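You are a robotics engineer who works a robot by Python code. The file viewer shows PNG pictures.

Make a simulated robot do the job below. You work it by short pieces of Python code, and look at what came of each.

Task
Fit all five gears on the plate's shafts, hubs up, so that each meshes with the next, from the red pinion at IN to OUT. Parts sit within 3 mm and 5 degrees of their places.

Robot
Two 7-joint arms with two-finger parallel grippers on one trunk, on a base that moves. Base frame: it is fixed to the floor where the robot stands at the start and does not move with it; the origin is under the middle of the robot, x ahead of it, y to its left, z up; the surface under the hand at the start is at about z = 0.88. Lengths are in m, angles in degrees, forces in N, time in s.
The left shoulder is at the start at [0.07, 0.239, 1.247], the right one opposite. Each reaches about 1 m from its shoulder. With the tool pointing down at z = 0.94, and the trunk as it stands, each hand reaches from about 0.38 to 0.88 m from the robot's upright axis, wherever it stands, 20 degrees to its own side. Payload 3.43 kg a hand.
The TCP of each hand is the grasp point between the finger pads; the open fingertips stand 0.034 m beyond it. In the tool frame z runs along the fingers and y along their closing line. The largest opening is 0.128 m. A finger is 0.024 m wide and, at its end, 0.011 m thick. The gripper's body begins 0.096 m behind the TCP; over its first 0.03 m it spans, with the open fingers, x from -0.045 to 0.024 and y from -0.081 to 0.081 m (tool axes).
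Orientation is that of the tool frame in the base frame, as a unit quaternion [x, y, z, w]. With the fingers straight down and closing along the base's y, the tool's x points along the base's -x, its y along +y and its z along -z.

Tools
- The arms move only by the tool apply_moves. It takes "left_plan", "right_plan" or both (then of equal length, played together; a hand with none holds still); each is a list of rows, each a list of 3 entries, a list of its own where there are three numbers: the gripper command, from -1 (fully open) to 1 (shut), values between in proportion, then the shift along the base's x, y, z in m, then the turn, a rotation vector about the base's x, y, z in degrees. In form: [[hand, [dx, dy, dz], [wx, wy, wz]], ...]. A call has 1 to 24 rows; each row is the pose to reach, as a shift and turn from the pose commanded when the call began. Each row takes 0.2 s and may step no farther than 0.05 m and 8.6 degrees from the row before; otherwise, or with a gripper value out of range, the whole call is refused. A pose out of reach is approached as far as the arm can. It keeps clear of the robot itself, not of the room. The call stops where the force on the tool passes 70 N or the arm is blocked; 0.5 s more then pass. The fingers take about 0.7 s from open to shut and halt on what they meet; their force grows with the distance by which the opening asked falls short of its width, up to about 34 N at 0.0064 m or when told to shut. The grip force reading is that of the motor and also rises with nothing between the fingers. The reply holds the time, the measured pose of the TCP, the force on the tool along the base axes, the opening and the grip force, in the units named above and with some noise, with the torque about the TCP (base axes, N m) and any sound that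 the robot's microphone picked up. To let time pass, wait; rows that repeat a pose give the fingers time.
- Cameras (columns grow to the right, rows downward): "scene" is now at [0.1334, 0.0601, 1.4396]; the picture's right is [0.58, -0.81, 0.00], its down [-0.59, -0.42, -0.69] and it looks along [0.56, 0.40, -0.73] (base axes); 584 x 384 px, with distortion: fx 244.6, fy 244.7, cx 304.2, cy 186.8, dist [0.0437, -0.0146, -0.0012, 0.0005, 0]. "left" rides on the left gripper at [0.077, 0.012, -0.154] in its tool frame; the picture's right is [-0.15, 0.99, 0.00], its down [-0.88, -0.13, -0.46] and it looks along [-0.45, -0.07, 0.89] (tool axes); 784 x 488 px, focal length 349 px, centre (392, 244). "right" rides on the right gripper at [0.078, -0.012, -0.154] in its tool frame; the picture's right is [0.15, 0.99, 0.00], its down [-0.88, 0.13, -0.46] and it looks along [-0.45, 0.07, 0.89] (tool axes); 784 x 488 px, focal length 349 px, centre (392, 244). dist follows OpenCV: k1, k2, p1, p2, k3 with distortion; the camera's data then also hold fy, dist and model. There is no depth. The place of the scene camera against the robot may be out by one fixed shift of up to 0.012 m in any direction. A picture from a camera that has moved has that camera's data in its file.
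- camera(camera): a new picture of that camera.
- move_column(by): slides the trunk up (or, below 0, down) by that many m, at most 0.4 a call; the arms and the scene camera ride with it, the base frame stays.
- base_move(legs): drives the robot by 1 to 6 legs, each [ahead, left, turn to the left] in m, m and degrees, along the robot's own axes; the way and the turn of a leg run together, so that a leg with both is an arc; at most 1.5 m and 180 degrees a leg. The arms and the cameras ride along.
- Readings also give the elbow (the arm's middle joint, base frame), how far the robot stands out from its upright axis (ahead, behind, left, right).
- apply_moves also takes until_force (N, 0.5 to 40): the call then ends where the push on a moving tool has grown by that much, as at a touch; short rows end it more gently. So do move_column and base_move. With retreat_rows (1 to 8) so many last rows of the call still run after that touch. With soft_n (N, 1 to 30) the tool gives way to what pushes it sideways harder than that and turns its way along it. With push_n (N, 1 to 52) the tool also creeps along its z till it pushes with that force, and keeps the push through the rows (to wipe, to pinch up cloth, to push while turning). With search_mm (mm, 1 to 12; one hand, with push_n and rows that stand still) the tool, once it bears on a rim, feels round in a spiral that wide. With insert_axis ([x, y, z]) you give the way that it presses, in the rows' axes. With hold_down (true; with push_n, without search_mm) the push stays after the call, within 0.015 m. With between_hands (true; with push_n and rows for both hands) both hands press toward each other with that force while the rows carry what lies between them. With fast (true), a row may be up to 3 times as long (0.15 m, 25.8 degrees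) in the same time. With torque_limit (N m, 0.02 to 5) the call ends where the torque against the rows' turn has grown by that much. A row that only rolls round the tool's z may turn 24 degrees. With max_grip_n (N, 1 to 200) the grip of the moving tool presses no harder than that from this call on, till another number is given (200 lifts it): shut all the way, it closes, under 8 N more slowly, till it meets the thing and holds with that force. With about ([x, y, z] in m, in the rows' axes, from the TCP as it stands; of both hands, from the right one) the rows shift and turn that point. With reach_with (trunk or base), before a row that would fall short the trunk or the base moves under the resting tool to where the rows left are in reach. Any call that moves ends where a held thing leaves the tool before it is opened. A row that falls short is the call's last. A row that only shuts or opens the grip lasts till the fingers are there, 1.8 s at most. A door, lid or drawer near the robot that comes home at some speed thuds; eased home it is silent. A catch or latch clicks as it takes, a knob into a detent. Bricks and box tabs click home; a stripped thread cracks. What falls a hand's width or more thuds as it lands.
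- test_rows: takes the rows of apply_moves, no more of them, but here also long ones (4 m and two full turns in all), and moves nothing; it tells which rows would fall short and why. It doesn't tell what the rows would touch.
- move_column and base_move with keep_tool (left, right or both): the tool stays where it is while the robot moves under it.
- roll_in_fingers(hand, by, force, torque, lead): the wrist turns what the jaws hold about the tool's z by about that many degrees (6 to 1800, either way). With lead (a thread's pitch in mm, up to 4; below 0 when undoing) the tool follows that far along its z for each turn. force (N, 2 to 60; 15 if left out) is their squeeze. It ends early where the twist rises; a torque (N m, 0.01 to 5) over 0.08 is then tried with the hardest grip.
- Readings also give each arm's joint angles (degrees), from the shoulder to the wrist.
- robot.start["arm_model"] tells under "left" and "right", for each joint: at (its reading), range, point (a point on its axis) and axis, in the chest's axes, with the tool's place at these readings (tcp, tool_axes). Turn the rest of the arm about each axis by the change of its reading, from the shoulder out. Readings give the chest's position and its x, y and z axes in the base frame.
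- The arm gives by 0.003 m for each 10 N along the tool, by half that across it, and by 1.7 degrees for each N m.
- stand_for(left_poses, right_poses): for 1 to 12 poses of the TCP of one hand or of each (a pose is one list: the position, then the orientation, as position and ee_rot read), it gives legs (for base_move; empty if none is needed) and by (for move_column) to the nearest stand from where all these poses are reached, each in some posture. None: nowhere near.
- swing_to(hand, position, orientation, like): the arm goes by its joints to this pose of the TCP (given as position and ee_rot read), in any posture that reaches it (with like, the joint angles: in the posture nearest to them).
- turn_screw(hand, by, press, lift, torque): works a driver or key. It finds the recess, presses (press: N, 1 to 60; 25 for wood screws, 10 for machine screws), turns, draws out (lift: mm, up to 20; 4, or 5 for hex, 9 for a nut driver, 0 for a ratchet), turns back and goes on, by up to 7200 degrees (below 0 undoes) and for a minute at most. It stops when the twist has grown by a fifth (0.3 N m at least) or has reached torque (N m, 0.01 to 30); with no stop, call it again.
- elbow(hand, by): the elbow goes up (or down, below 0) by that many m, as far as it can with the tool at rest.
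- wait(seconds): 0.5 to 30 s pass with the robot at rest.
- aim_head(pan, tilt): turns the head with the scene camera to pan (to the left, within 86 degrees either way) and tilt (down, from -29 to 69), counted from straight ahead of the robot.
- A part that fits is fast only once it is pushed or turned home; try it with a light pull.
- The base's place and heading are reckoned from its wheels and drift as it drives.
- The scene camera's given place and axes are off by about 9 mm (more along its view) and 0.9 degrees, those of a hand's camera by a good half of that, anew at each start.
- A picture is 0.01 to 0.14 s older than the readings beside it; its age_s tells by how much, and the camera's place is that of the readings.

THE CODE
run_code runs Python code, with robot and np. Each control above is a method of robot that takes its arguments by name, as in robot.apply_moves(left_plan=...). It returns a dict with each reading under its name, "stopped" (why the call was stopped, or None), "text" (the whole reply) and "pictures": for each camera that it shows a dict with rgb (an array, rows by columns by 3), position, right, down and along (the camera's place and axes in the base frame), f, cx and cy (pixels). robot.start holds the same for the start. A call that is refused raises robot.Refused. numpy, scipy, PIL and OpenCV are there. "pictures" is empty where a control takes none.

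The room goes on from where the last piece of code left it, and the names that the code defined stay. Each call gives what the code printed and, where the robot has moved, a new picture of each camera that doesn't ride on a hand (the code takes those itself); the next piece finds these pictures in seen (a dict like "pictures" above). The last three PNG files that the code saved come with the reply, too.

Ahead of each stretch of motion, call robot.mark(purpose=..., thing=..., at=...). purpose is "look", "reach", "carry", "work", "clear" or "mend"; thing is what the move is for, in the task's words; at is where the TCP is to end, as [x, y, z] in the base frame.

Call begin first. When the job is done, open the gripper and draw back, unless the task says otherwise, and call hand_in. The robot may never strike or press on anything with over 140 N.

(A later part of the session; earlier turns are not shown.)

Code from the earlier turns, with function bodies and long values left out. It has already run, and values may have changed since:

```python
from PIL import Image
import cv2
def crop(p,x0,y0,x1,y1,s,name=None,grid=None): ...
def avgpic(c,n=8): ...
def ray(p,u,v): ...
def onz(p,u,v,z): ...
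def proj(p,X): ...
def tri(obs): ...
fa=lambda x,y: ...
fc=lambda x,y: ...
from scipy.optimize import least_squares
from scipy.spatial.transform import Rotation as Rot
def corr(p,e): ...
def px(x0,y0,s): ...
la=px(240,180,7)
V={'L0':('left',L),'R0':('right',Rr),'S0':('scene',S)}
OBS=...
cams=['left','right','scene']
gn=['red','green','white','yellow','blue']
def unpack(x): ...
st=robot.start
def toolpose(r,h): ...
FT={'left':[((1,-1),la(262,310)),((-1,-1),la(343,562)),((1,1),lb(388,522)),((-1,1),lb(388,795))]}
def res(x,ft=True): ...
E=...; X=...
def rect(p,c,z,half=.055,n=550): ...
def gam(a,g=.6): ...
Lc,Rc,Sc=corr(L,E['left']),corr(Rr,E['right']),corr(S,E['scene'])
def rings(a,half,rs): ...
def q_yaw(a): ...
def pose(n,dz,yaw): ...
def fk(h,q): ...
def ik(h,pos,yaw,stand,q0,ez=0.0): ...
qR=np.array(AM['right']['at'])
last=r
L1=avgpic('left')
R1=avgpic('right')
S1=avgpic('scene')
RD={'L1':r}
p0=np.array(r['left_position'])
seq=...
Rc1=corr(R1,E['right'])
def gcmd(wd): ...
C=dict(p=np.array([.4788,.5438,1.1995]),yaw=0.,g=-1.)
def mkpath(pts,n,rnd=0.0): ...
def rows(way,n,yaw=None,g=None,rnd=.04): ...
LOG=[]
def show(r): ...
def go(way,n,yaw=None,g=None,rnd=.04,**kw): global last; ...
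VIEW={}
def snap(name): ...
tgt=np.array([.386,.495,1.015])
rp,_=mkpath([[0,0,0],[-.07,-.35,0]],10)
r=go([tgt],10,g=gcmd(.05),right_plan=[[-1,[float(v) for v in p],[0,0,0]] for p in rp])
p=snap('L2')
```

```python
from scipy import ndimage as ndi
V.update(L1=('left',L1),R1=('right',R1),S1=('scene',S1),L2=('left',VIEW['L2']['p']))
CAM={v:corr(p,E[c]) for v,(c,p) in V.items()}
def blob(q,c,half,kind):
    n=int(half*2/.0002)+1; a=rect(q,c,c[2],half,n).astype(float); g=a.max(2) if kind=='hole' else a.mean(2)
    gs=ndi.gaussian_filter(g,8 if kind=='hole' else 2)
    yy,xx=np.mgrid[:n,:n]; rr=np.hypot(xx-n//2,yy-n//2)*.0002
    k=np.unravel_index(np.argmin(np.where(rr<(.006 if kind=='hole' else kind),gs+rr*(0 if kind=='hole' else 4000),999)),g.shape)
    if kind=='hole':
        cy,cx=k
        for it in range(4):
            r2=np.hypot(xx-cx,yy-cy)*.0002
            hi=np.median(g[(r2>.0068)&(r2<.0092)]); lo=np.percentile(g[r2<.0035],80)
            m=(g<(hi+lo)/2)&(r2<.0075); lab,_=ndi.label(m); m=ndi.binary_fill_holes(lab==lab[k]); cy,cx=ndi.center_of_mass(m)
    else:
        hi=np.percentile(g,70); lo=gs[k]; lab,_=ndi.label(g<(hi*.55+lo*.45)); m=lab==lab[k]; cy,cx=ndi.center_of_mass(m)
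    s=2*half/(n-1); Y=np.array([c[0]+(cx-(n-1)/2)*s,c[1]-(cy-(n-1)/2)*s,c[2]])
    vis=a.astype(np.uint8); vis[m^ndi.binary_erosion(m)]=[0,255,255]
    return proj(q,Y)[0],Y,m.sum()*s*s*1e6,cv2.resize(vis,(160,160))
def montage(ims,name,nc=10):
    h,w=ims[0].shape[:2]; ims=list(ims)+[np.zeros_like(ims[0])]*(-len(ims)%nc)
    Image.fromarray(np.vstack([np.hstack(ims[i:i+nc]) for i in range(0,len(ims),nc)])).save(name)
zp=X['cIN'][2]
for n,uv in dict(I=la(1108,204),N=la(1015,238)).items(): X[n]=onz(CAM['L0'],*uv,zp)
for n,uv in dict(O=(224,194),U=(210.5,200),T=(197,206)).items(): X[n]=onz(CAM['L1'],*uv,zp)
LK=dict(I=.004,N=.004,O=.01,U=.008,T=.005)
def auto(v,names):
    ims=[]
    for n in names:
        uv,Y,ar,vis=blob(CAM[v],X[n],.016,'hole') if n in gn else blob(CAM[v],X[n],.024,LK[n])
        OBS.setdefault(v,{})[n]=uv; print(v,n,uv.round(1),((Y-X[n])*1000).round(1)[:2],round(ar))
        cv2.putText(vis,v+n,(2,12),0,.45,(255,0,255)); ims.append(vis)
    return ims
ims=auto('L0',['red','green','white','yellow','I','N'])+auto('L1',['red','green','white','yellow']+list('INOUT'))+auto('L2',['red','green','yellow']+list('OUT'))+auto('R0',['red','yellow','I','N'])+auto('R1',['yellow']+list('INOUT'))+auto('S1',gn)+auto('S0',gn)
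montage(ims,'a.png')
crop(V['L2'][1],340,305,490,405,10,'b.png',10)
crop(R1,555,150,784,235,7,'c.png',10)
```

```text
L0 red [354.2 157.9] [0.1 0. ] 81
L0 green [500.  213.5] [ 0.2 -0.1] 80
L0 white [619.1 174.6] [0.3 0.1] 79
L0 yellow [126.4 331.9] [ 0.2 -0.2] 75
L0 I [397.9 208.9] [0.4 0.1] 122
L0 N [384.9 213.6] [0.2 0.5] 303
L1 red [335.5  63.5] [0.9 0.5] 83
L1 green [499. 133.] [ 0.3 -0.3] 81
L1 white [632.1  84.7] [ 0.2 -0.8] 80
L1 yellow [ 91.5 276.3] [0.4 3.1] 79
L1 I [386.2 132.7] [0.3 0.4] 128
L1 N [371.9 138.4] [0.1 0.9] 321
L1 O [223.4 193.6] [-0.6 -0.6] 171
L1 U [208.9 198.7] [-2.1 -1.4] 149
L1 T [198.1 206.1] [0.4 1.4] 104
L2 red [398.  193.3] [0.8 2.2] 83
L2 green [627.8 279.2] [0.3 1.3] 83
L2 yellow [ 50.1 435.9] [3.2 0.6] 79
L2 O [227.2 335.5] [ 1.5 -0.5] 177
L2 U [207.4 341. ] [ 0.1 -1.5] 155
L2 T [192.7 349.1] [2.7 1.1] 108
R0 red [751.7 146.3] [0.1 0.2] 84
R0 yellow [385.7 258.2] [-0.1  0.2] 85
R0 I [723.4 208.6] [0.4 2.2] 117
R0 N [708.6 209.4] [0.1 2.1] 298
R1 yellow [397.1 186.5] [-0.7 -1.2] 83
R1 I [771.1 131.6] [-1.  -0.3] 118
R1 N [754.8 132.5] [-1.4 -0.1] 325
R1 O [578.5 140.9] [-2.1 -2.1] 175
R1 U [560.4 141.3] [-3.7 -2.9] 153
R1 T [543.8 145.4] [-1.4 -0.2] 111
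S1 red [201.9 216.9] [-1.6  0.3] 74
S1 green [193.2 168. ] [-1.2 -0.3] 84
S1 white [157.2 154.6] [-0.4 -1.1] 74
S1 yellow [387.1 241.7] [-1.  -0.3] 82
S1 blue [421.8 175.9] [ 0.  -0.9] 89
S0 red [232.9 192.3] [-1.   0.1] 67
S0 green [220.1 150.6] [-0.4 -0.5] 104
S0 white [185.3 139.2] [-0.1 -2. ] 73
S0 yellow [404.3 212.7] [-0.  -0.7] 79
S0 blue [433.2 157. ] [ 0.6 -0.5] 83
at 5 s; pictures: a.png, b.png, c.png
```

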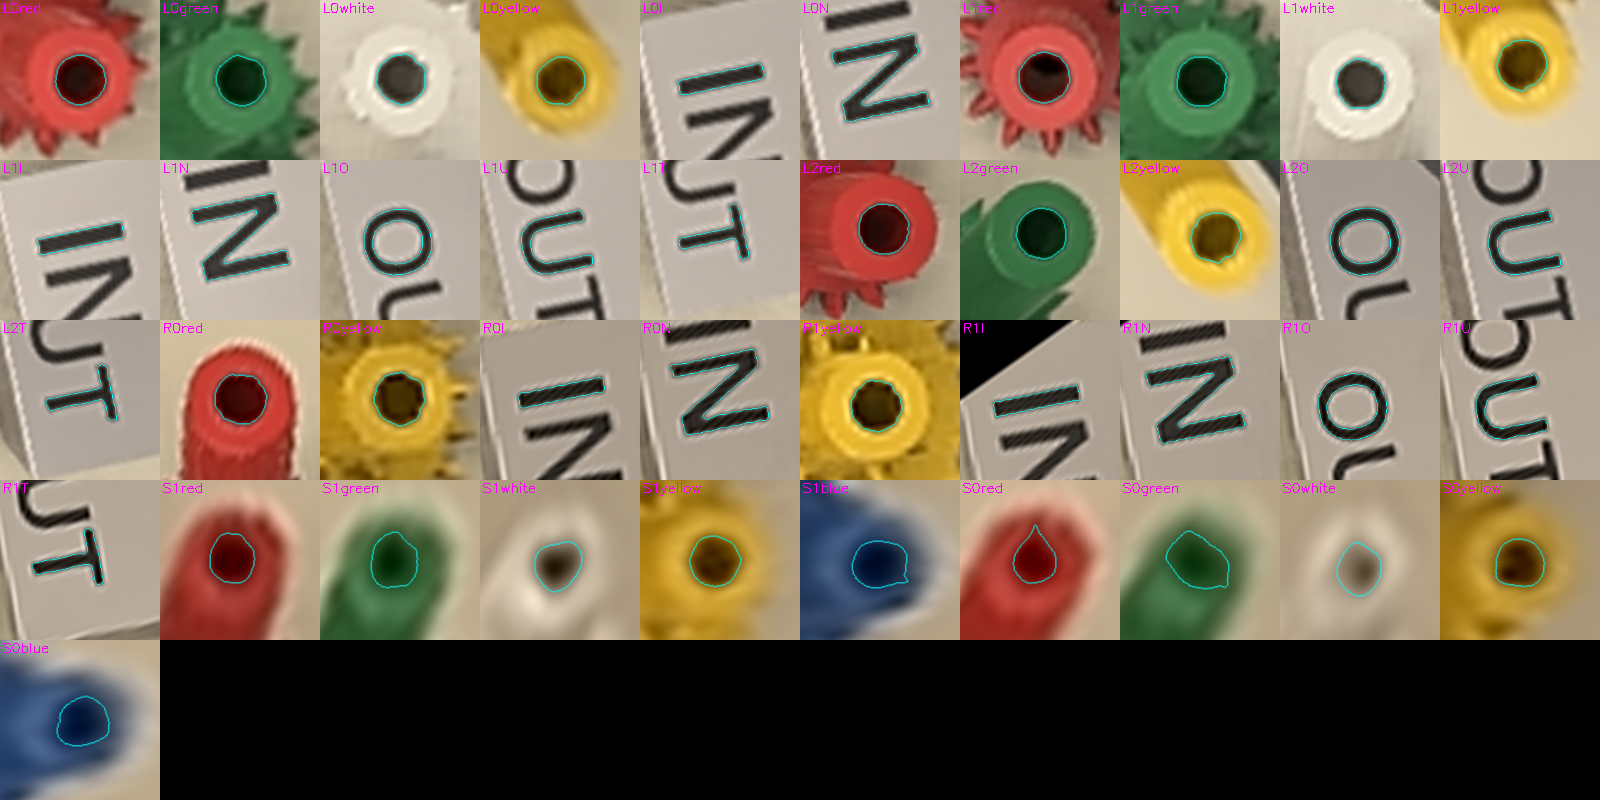

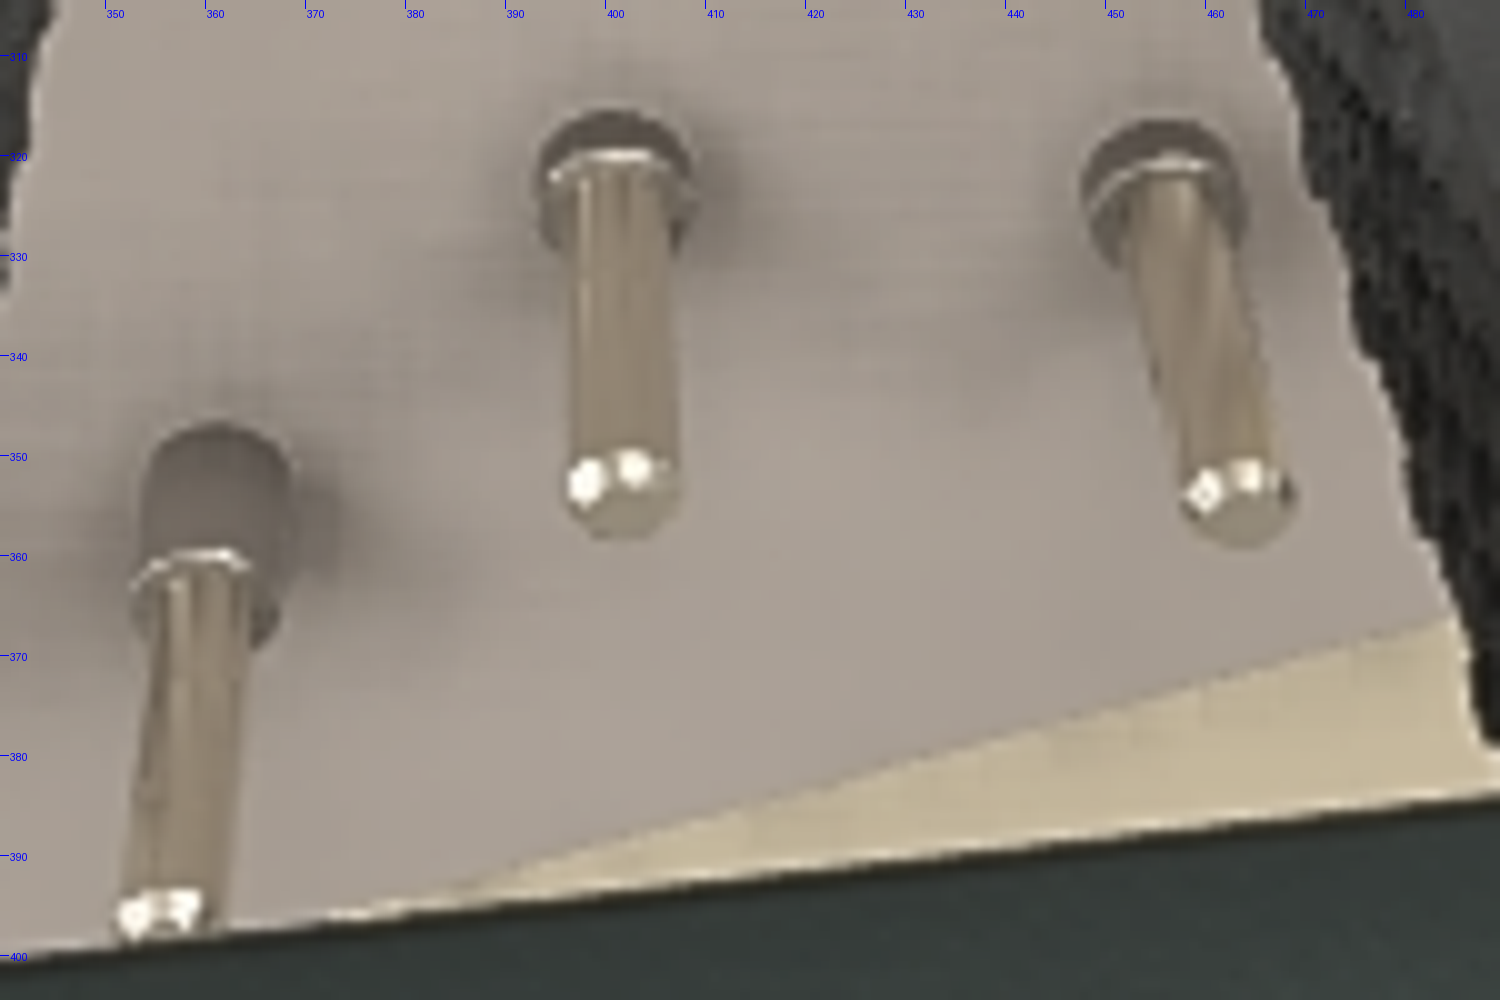

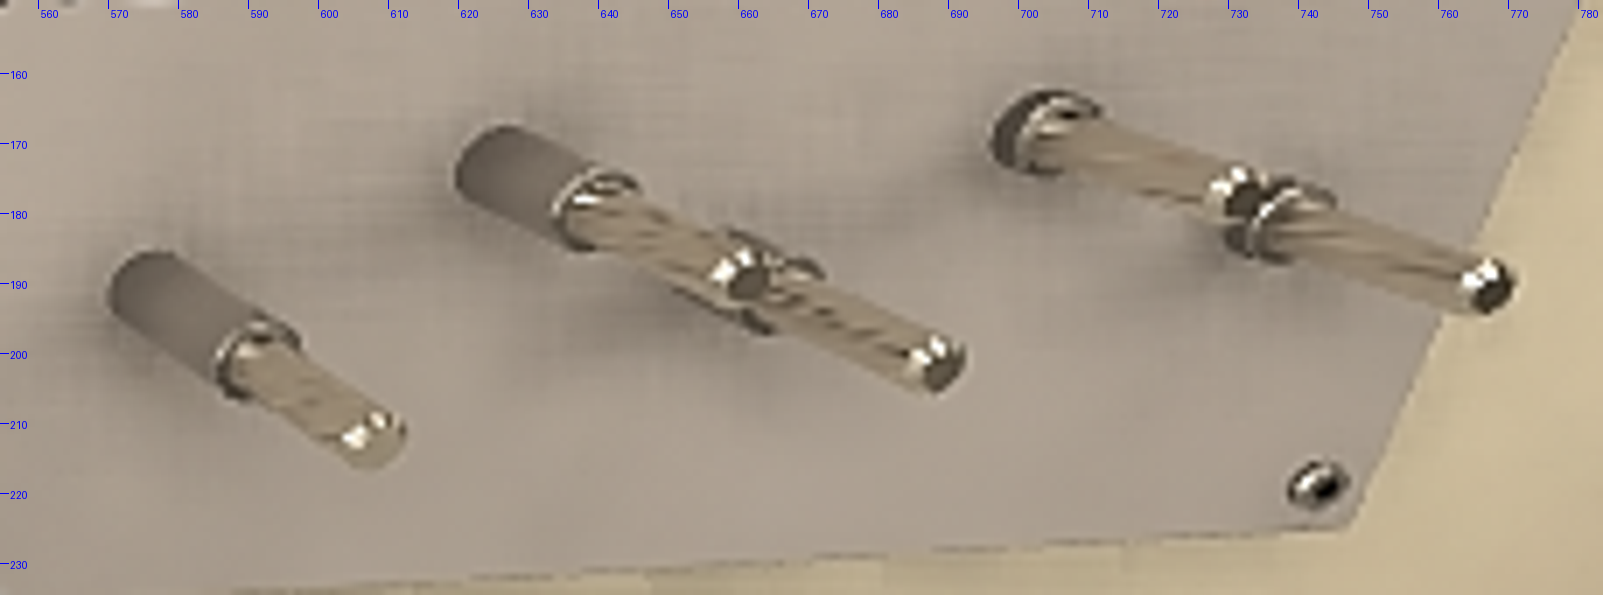

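```python
f=px(340,305,10); OBS['L2'].update(tip1=f(1238,492),tip2=f(622,484),col1=f(1170,216),col2=f(617,208),col3=f(206,608),cOUT=(163.2,339.7))
f=px(555,150,7); OBS['R1'].update(tip5=f(374,436),tip4=f(738,275),tip3=f(934,362),tip2=f(1236,192),tip1=f(1484,284),col5=f(260,360),col4=f(597,212),col2=f(1060,134),col1=f(1293,222),scrA=f(1320,485),cB=f(1347,528))
FT={'L0':FT['left'],'L1':FT['left']}
VR={'L0':st,'L1':RD['L1'],'L2':VIEW['L2']['r']}
pn=['scrA','scrB','cIN','cB','cC','cOUT']+list('INOUT')
PAR=dict(Eleft=E['left'],Eright=E['right'],Escene=E['scene'],odo=np.zeros(3),z=np.array([.8925,.8944,.8986,.0114,.0364,.9218]),ft=np.array([.0115,.034]),fs=np.zeros(3))
for i in range(1,6): PAR['s%d'%i]=X['tip%d'%i][:2]
for n in pn+gn: PAR[n]=X[n][:2]
def points(Pm):
    zp,zs,zc,dz,ln,zh=Pm['z']; X={}
    for i in range(5):
        z=zc+dz*max(0,i-1); xy=Pm['s%d'%(i+1)]
        X['col%d'%(i+1)]=np.r_[xy,z];X['tip%d'%(i+1)]=np.r_[xy,z+ln]
    for n in pn: X[n]=np.r_[Pm[n],zs if n[0]=='s' else zp]
    for n in gn: X[n]=np.r_[Pm[n],zh]
    return X
def camof(Pm,v):
    c,p=V[v]; q=corr(corr(p,Pm['E'+c]),Pm['v'+v]); k=1+Pm['fs'][cams.index(c)]
    q['f']=q['f']*k
    if 'fy' in q: q['fy']=q['fy']*k
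    if v[1:]=='0':
        Ro=Rot.from_rotvec([0,0,Pm['odo'][2]]).as_matrix()
        q['position']=Ro@q['position']+np.r_[Pm['odo'][:2],0]
        for k in ['right','down','along']: q[k]=Ro@q[k]
    return q
def camtool(v):
    # tool pose implied by the nominal camera pose of the view
    p=V[v][1]; M=np.stack([p['right'],p['down'],p['along']],1); Mt=M@MCT.T
    return p['position']-Mt@TCT,Mt
al=np.arctan(.15/.99); 
Ms=[toolpose(VR[v],'left')[1].T@np.stack([V[v][1][k] for k in ['right','down','along']],1) for v in VR]
MCT=Rot.from_matrix(Ms).mean().as_matrix(); TCT=np.array([.077,.012,-.154]); print(MCT.T,[toolpose(VR[v],'left')[1].T@(V[v][1]['position']-toolpose(VR[v],'left')[0]) for v in VR])
EXTRA=[]
def solve(useft=True,fsig=1e-4,verbose=True):
    global X,CAM
    for v in V: PAR.setdefault('v'+v,np.zeros(6))
    keys=list(PAR); sz=np.cumsum([0]+[len(PAR[k]) for k in keys])
    un=lambda x:{k:x[a:b] for k,a,b in zip(keys,sz[:-1],sz[1:])}
    def res(x):
        Pm=un(x); X=points(Pm); r=[]
        for v in V:
            q=camof(Pm,v); ns=list(OBS.get(v,{}))
            if ns:
                sg=np.array([.2 if (n in gn or n in LK) and v[0]!='S' else .45 for n in ns])
                r.append(((proj(q,np.array([X[n] for n in ns]))-np.array([OBS[v][n] for n in ns]))/sg[:,None]).ravel())
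            r+= [Pm['v'+v][:3]/.001,Pm['v'+v][3:]/np.radians(.13)]
            if useft and v in FT:
                t,M=camtool(v); q0=corr(V[v][1],Pm['Eleft']); q0['f']=q['f']
                for (a,b),uv in FT[v]: r.append((proj(q0,t+M@[a*Pm['ft'][0],b*.064,Pm['ft'][1]])[0]-uv)/1.5)
        for c in cams:
            s=1 if c=='scene' else .55
            r+=[Pm['E'+c][:3]/(np.array([.006,.006,.012])*s),Pm['E'+c][3:]/np.radians(.7*s)]
        r+=[(Pm['ft']-[.012,.034])/.002,Pm['odo']/[.002,.002,.003],Pm['fs']/fsig]
        for fn in EXTRA: r.append(fn(Pm,X))
        return np.concatenate(r)
    s=least_squares(res,np.concatenate([PAR[k] for k in keys]),x_scale=.01,loss='soft_l1',f_scale=2); PAR.update(un(s.x)); X=points(PAR); CAM={v:camof(PAR,v) for v in V}
    sd=un(np.sqrt(np.diag(np.linalg.inv(s.jac.T@s.jac))))
    if verbose:
        print('cost',s.cost,len(s.fun)-len(s.x))
        for k in ['Eleft','odo','z','ft','fs']+['s%d'%i for i in range(1,6)]+gn+['v'+v for v in V if v[0]=='L']: print(k,PAR[k],'+-',(sd[k]*1000).round(1))
        print('dist',np.array([np.linalg.norm(PAR['s%d'%i]-PAR['s%d'%(i+1)]) for i in range(1,5)]))
solve(False); solve(True,.015); solve(True)
```

```text
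[[-0.1455  0.9894  0.0008]
 [-0.8811 -0.1292 -0.455 ]
 [-0.45   -0.0669  0.8905]] [array([ 0.0792,  0.0125, -0.1556]), array([ 0.0808,  0.0107, -0.1531]), array([ 0.0779,  0.013 , -0.1534])]
cost 34.109877160057025 156
Eleft [-0.0017 -0.003   0.0026  0.0047 -0.0005  0.0109] +- [2.8 2.9 4.8 3.1 3.  4.4]
odo [ 0.0001 -0.      0.0004] +- [1.1 1.1 1.5]
z [0.9021 0.9032 0.9073 0.0113 0.0359 0.9296] +- [4.8 4.9 4.9 0.2 0.4 4.8]
ft [0.012 0.034] +- [2. 2.]
fs [ 0. -0.  0.] +- [0.1 0.1 0.1]
s1 [0.5294 0.5312] +- [3.6 2.9]
s2 [0.5203 0.4795] +- [3.5 2.8]
s3 [0.5532 0.4347] +- [3.5 2.7]
s4 [0.541  0.3852] +- [3.4 2.6]
s5 [0.5721 0.3311] +- [3.5 2.6]
red [0.384  0.4968] +- [3.5 2.7]
green [0.4838 0.6683] +- [3.8 3.3]
white [0.455 0.814] +- [4.2 4. ]
yellow [0.591  0.0956] +- [3.6 3. ]
blue [0.8494 0.1056] +- [5.5 3.8]
vL0 [ 0.0002 -0.0003  0.0011 -0.0012  0.0008 -0.0005] +- [0.8 0.9 0.8 1.9 1.6 1.7]
vL1 [ 0.0006  0.0002 -0.0009 -0.0006 -0.0011  0.0009] +- [0.8 0.8 0.8 1.9 1.5 1.5]
vL2 [-0.0011 -0.0002 -0.0001  0.0025  0.0003  0.0005] +- [0.9 0.9 0.8 2.2 1.5 1.5]
dist [0.0525 0.0556 0.051  0.0624]
cost 35.53446537381037 172
Eleft [-0.0027 -0.0046  0.0098  0.0045 -0.0014  0.0097] +- [0.7 1.1 2.4 3.1 2.9 3. ]
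odo [0.     0.0001 0.0002] +- [1.1 1.1 1.5]
z [0.8952 0.8964 0.9004 0.0113 0.0358 0.9225] +- [2.9 3.  2.9 0.2 0.3 2.8]
ft [0.0113 0.0321] +- [0.3 2.1]
fs [ 0.0033 -0.007   0.0063] +- [ 7.4  7.2 11.4]
s1 [0.5311 0.5296] +- [1.4 1.1]
s2 [0.5221 0.4781] +- [1.3 1. ]
s3 [0.555  0.4333] +- [1.4 1.1]
s4 [0.5429 0.384 ] +- [1.4 1.2]
s5 [0.574  0.3301] +- [1.6 1.4]
red [0.3861 0.4951] +- [1.  0.9]
green [0.4855 0.6662] +- [1.4 1.5]
white [0.4567 0.8113] +- [1.6 2.3]
yellow [0.5932 0.0948] +- [2.  2.6]
blue [0.851  0.1053] +- [4.5 3.4]
vL0 [ 0.0003 -0.0003  0.001  -0.0013  0.0007 -0.0005] +- [0.9 0.9 0.9 1.9 1.6 1.6]
vL1 [ 0.0008  0.     -0.0009 -0.0004 -0.0014  0.0009] +- [0.8 0.8 0.8 1.9 1.6 1.5]
vL2 [-0.0012  0.0001 -0.0002  0.0022  0.0006  0.0009] +- [0.9 0.9 0.9 2.1 1.5 1.5]
dist [0.0523 0.0555 0.0508 0.0623]
cost 36.47313111501599 172
Eleft [-0.0029 -0.0047  0.0106  0.0044 -0.0004  0.0097] +- [0.6 1.1 1.9 3.1 2.7 3. ]
odo [ 0.0001 -0.0001  0.0003] +- [1.1 1.  1.5]
z [0.8951 0.8962 0.9004 0.0113 0.0359 0.9226] +- [2.9 2.9 2.9 0.2 0.3 2.8]
ft [0.0113 0.0322] +- [0.3 2. ]
fs [ 0. -0.  0.] +- [0.1 0.1 0.1]
s1 [0.5312 0.5298] +- [1.4 1. ]
s2 [0.5221 0.4783] +- [1.3 1. ]
s3 [0.555  0.4335] +- [1.4 1.1]
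s4 [0.5429 0.3841] +- [1.4 1.2]
s5 [0.574  0.3301] +- [1.6 1.4]
red [0.386  0.4953] +- [1.  0.9]
green [0.4854 0.6666] +- [1.3 1.3]
white [0.4565 0.8119] +- [1.5 1.9]
yellow [0.5932 0.0949] +- [2.  2.5]
blue [0.8511 0.105 ] +- [4.3 3.2]
vL0 [ 0.0003 -0.0003  0.0011 -0.0012  0.0008 -0.0005] +- [0.8 0.9 0.8 1.9 1.6 1.6]
vL1 [ 0.0007  0.0001 -0.0009 -0.0006 -0.0011  0.0009] +- [0.8 0.8 0.8 1.9 1.5 1.5]
vL2 [-0.0011  0.0001 -0.0003  0.0023  0.0005  0.0008] +- [0.8 0.9 0.8 2.1 1.5 1.5]
dist [0.0524 0.0555 0.0509 0.0623]
at 5 s; pictures: none, as the robot has not moved
```

```python
def overlay(q,c,circles,halfpx=45,s=8,pts=(),g=.7):
    u,v=proj(q,c)[0]; x0=int(round(u))-halfpx; y0=int(round(v))-halfpx
    A=np.array([[s,0,(-x0+.5)*s-.5],[0,s,(-y0+.5)*s-.5]],float)
    im=gam(cv2.warpAffine(q['rgb'],A,(2*halfpx*s,2*halfpx*s),flags=cv2.INTER_CUBIC),g)
    th=np.linspace(0,2*np.pi,49)
    for cc,r in circles:
        uv=proj(q,np.array(cc)+r*np.stack([np.cos(th),np.sin(th),0*th],1))
        for a in uv: cv2.circle(im,tuple(np.round((A@np.r_[a,1])).astype(int).tolist()),1,(0,255,255),-1)
    for pp in pts:
        a=proj(q,pp)[0]; cv2.circle(im,tuple(np.round((A@np.r_[a,1])).astype(int).tolist()),2,(0,0,255),-1)
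    return im
dn=lambda n,d:X[n]-[0,0,d]
ims=[overlay(CAM['R0'],dn('red',.02),[(dn('red',0),.011),(dn('red',.028),.011),(dn('red',.038),.0225)],40,9),
overlay(CAM['L2'],dn('red',.02),[(dn('red',0),.011),(dn('red',.028),.011),(dn('red',.038),.0225)],40,9),
overlay(CAM['L2'],dn('green',.03),[(dn('green',0),.011),(dn('green',.017),.011),(dn('green',.038),.033)],40,9),
overlay(CAM['L2'],dn('yellow',.03),[(dn('yellow',0),.011),(dn('yellow',.017),.011),(dn('yellow',.038),.036)],40,9)]
montage(ims,'a.png',2)
```

```text
at 5 s; pictures: a.png
```

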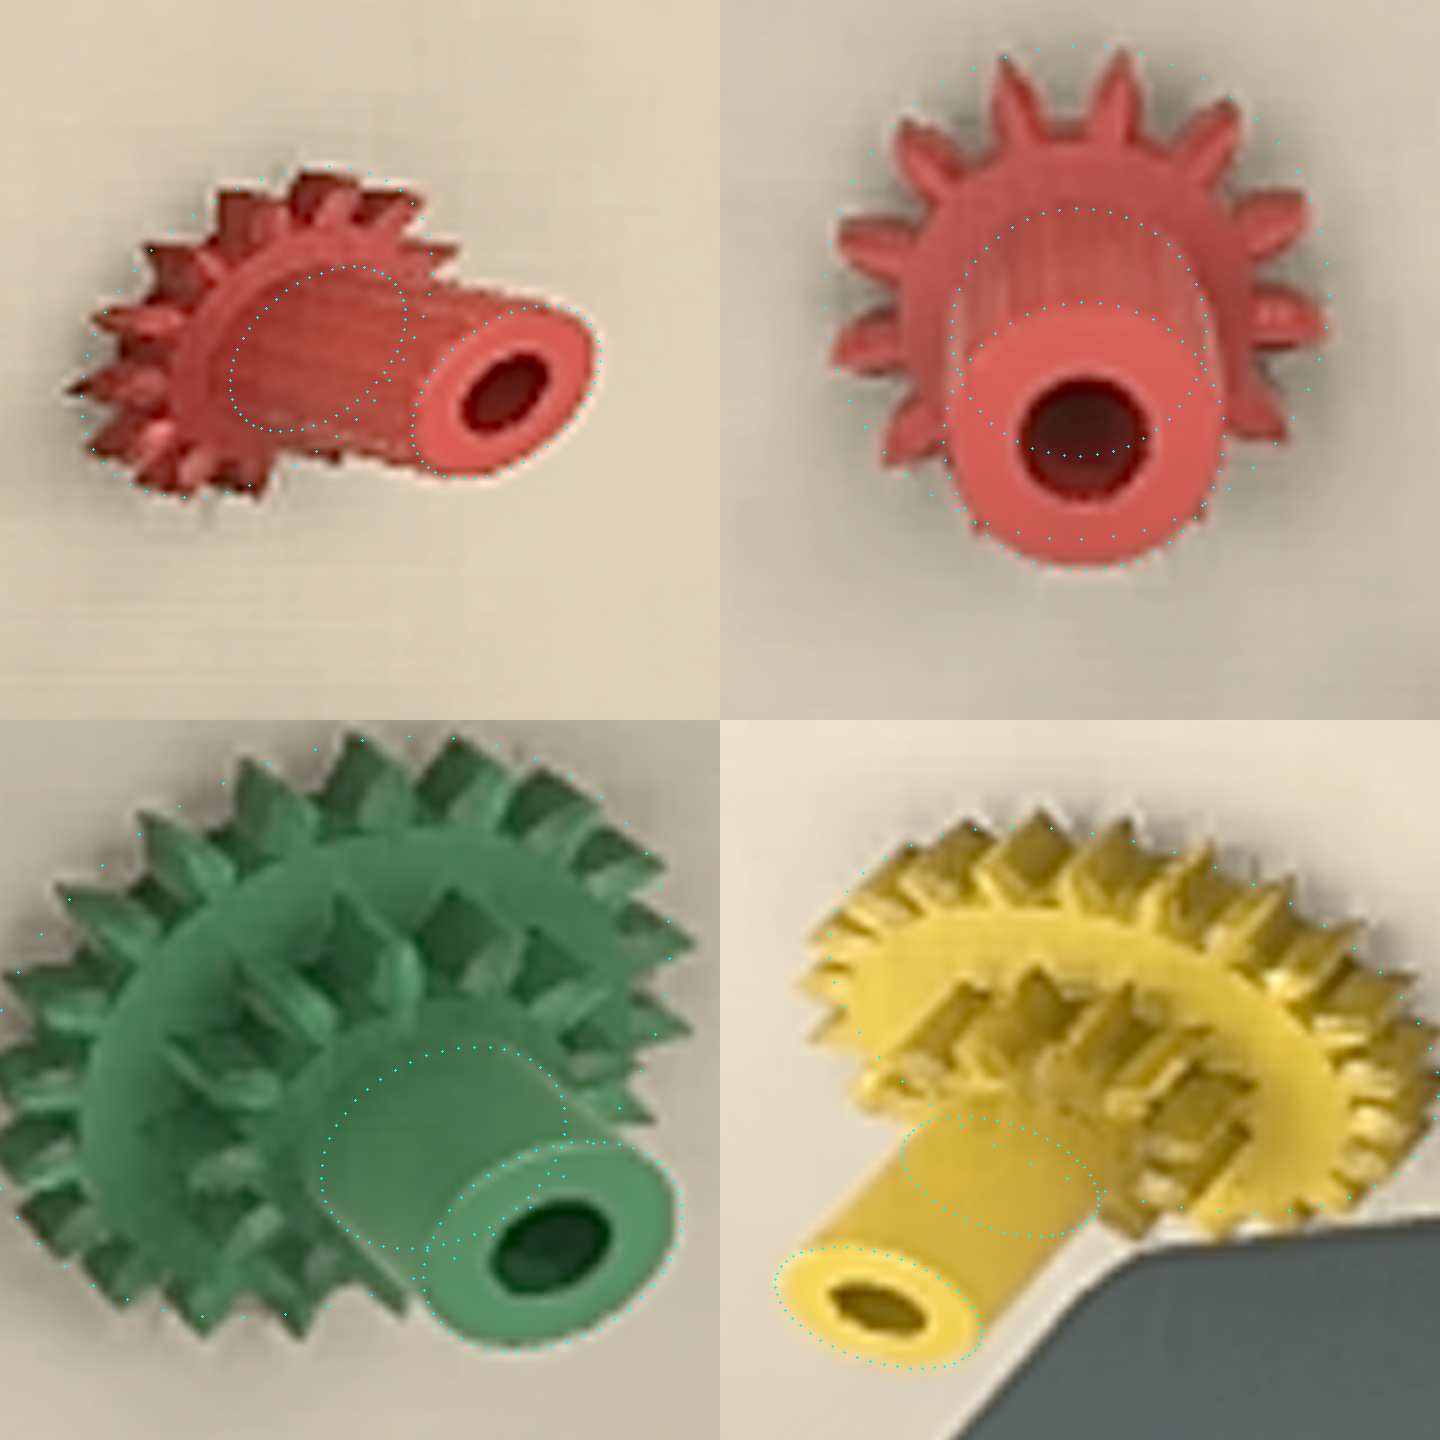

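```python
def cam_in_tool():
    q=corr(dict(position=TCT,right=MCT[:,0],down=MCT[:,1],along=MCT[:,2],f=349.,cx=392.,cy=244.),PAR['Eleft']); return q
def truetool(q):
    c=cam_in_tool(); M=np.stack([q[k] for k in ['right','down','along']],1)@np.stack([c[k] for k in ['right','down','along']],1).T
    return q['position']-M@c['position'],M
t,M=truetool(CAM['L2']); print(t,t-C['p'])
off=t-C['p']
tgt=np.r_[X['red'][:2],.938]-off
robot.mark(purpose='reach',thing='red pinion',at=list(tgt))
go([tgt],5)
p=snap('L3')
def grip(g,**kw):
    global last
    r=robot.apply_moves(left_plan=[[g,[0,0,0],[0,0,0]]],**kw); last=r; C['g']=g; show(r); return r
q=corr(p,PAR['Eleft']); uv,Y,ar,vis=blob(q,X['red'],.016,'hole'); t,M=truetool(q); print(uv,Y,ar,M.T@(Y-t))
d=M.T@(Y-t)
if abs(d[0])<.003 and abs(d[1])<.004:
    grip(1.); p=snap('L4')
```

```text
[0.3835 0.4938 1.0163] [-0.0025 -0.0012  0.0013]
t 7.0 stop None | cmd [0.3885 0.4965 0.9367] 0.0 pos [0.3874, 0.4947, 0.9545] rot err [-1.26 -0.34  0.  ] F [-4.4, 9.1, 49.5] T [-1.15, 0.13, -0.09] w 0.0487 0.1 
   q [27.7, 109.2, -54.5, 138.5, 83.5, -59.6, 36.8] chest [0.1022, -0.001, 1.2481]
   > left joints allow a turn about the tool's z of: [210.0, -130.0]
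[383.5309 226.1174] [0.3855 0.4875 0.9226] 169.32000000000002 [ 0.0006 -0.007   0.0332]
at 7 s; pictures: scene, L3.png
```

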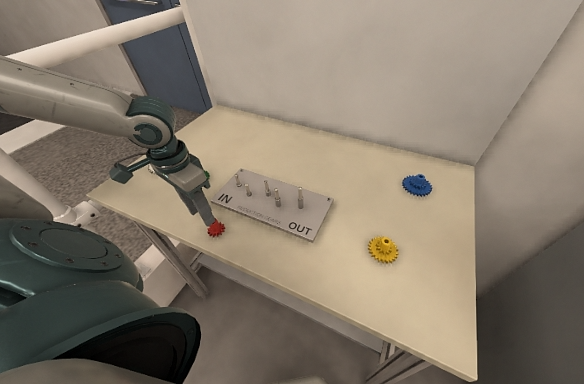

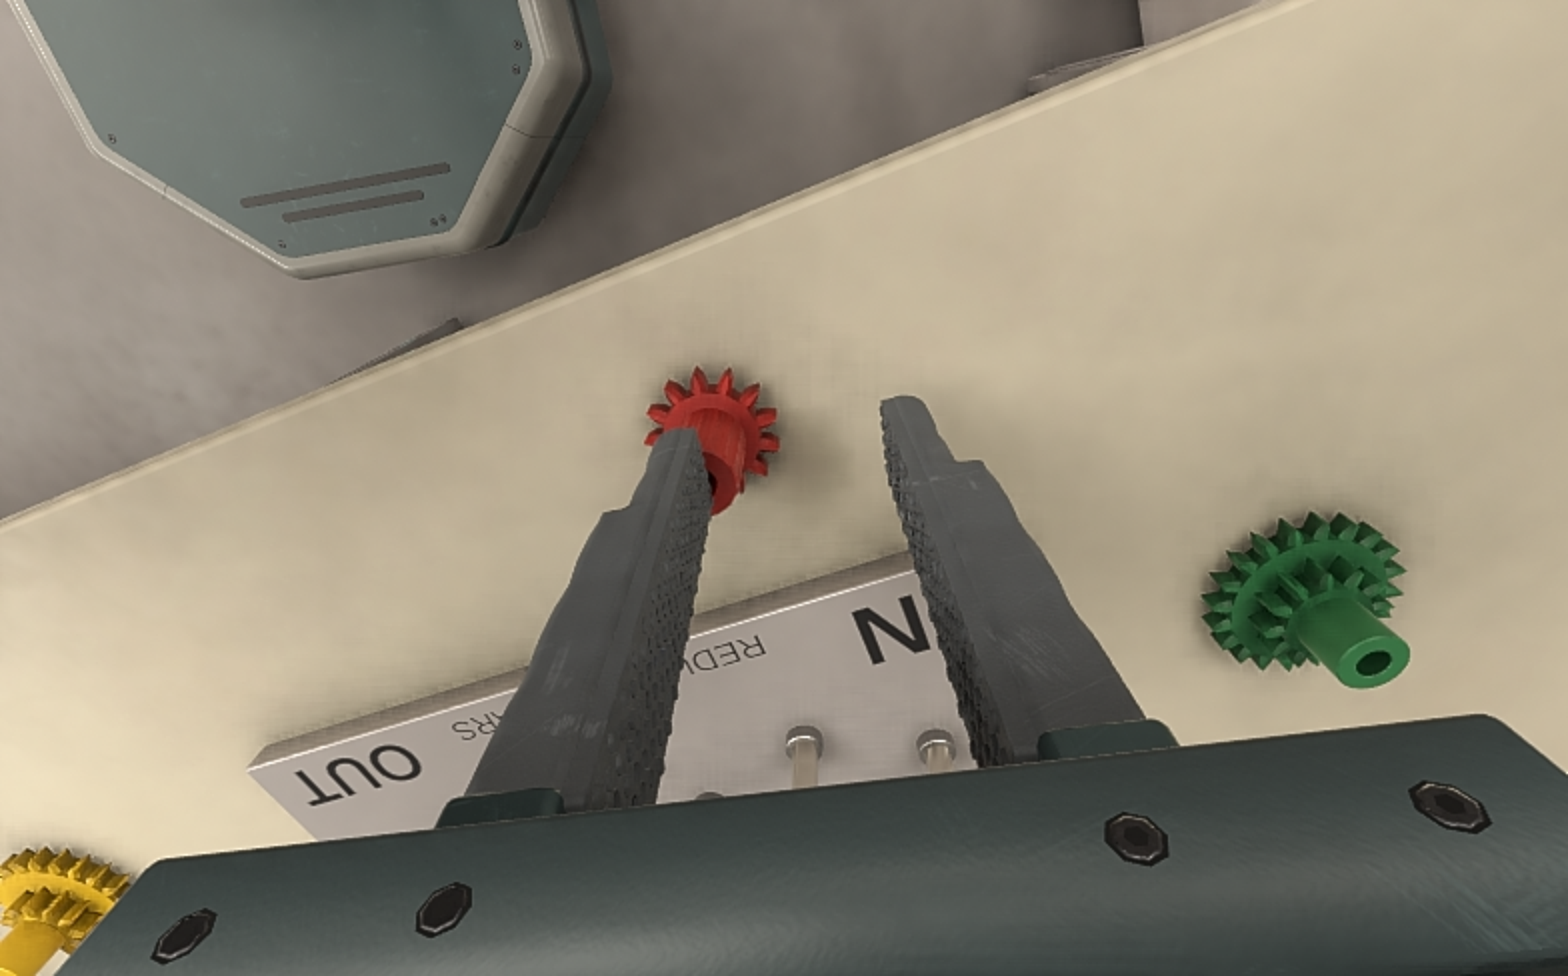

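```python
Y=onz(q,356,212.5,.8905); print(Y, Y-X['red'])
robot.mark(purpose='mend',thing='red pinion',at=[float(Y[0]),float(Y[1]),.97])
a=C['p'].copy(); a[2]=.972
go([a,np.r_[Y[:2]-off[:2],.972]],6,rnd=.008)
p=snap('L4'); q=corr(p,PAR['Eleft']); uv,Y2,ar,vis=blob(q,np.r_[Y[:2],X['red'][2]],.016,'hole'); t,M=truetool(q); print(uv,Y2,ar,M.T@(Y2-t))
for n in ['green']+list('OUT'):
    uv,Y3,ar,vis=blob(q,X[n],.016,'hole') if n in gn else blob(q,X[n],.024,LK[n]); print(n,Y3-X[n],ar)
```

```text
[0.3877 0.468  0.8905] [ 0.0017 -0.0273 -0.0321]
t 8.7 stop None | cmd [0.3902 0.4692 0.972 ] 0.0 pos [0.3876, 0.4686, 0.9738] rot err [0.11 0.11 0.  ] F [0.4, -0.2, -0.2] T [0.01, -0.03, -0.01] w 0.0501 0.0 
   q [27.8, 107.6, -48.6, 143.3, 83.6, -66.0, 43.6] chest [0.1055, 0.0005, 1.2468]
   > left joints allow a turn about the tool's z of: [210.0, -130.0]
[391.5255 223.5726] [0.3923 0.4652 0.9226] 86.24000000000001 [-0.0063 -0.0036  0.0513]
green [-0.0006 -0.0008  0.    ] 83.36
O [0.0084 0.0105 0.    ] 798.6400000000001
U [-0.0004 -0.0006  0.    ] 152.84
T [-0.0004 -0.0006  0.    ] 104.67999999999999
at 9 s; pictures: scene, L4.png
```

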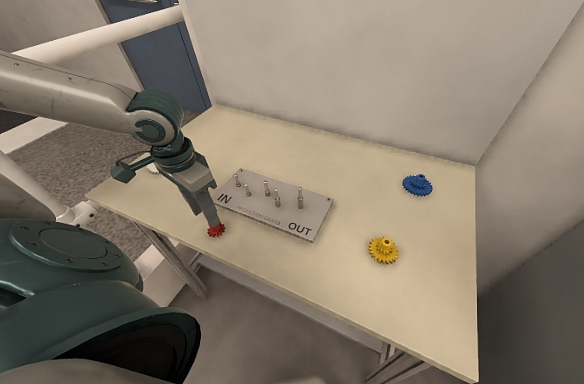

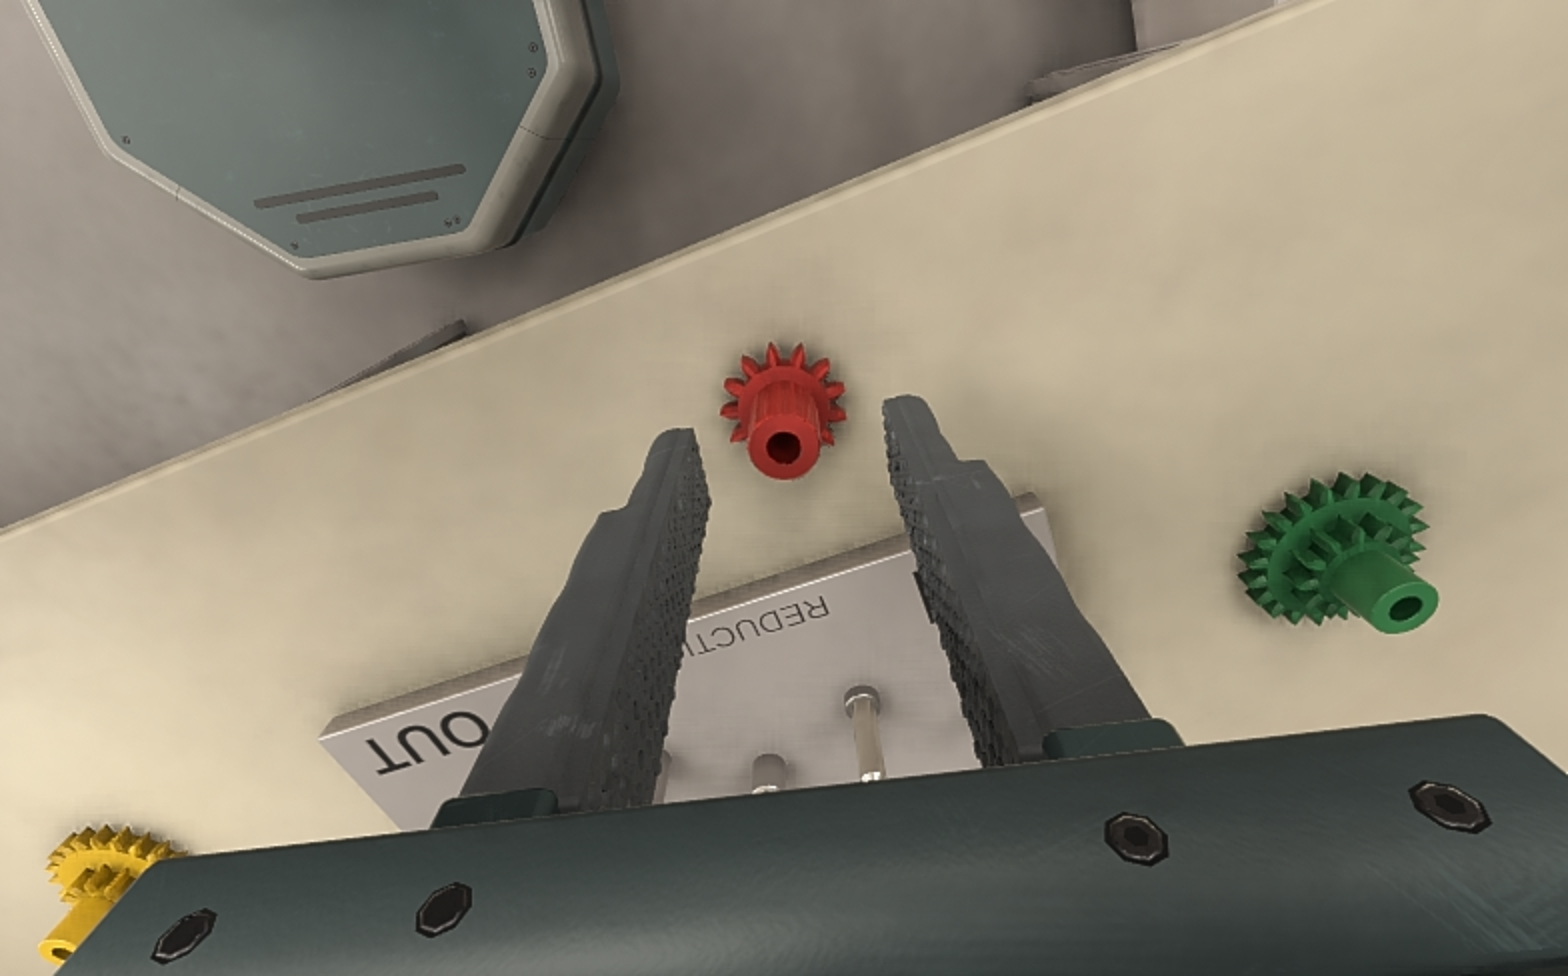

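```python
tgt=np.r_[C['p'][:2]+(Y2-t)[:2],.9367]
robot.mark(purpose='reach',thing='red pinion',at=list(tgt))
r=go([tgt],4,until_force=6)
p=snap('L5'); q=corr(p,PAR['Eleft']); uv,Y,ar,vis=blob(q,Y2,.016,'hole'); t,M=truetool(q); d=M.T@(Y-t); print(uv,Y,ar,d)
if r['stopped'] is None and abs(d[0])<.003 and abs(d[1])<.004 and 70<ar<100:
    grip(1.); p=snap('L6')
    q=corr(p,PAR['Eleft']); uv,Y,ar,vis=blob(q,Y2,.016,'hole'); t,M=truetool(q); d=M.T@(Y-t); print(uv,Y,ar,d)
```

```text
t 10.6 stop None | cmd [0.3965 0.4656 0.9367] 0.0 pos [0.3955, 0.4632, 0.9385] rot err [0.11 0.11 0.  ] F [0.4, -0.1, 0.1] T [0.02, 0.02, 0.02] w 0.0501 0.0 
   q [25.3, 102.9, -50.5, 142.2, 77.3, -65.9, 46.8] chest [0.1057, 0.0006, 1.2468]
   > left joints allow a turn about the tool's z of: [220.0, -120.0]
[399.8606 237.9117] [0.393  0.4651 0.9226] 83.52000000000001 [0.0006 0.0017 0.0154]
t 11.2 stop None | cmd [0.3965 0.4656 0.9367] 0.0 pos [0.3957, 0.4631, 0.9386] rot err [0.11 0.23 0.  ] F [-0.8, 0.2, 0.3] T [0.0, 0.02, 0.0] w 0.0205 34.2 
   q [25.3, 102.8, -50.4, 142.1, 77.4, -66.0, 46.8] chest [0.1057, 0.0006, 1.2468]
   > left_mean force: [-0.02, 0.14, 0.0]
   > right_mean force: [0.2, -0.26, 0.15]
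   > left joints allow a turn about the tool's z of: [220.0, -120.0]
[396.7601 238.4291] [0.3933 0.4634 0.9226] 83.4 [0.0005 0.0001 0.0156]
at 11 s; pictures: scene, L5.png, L6.png
```

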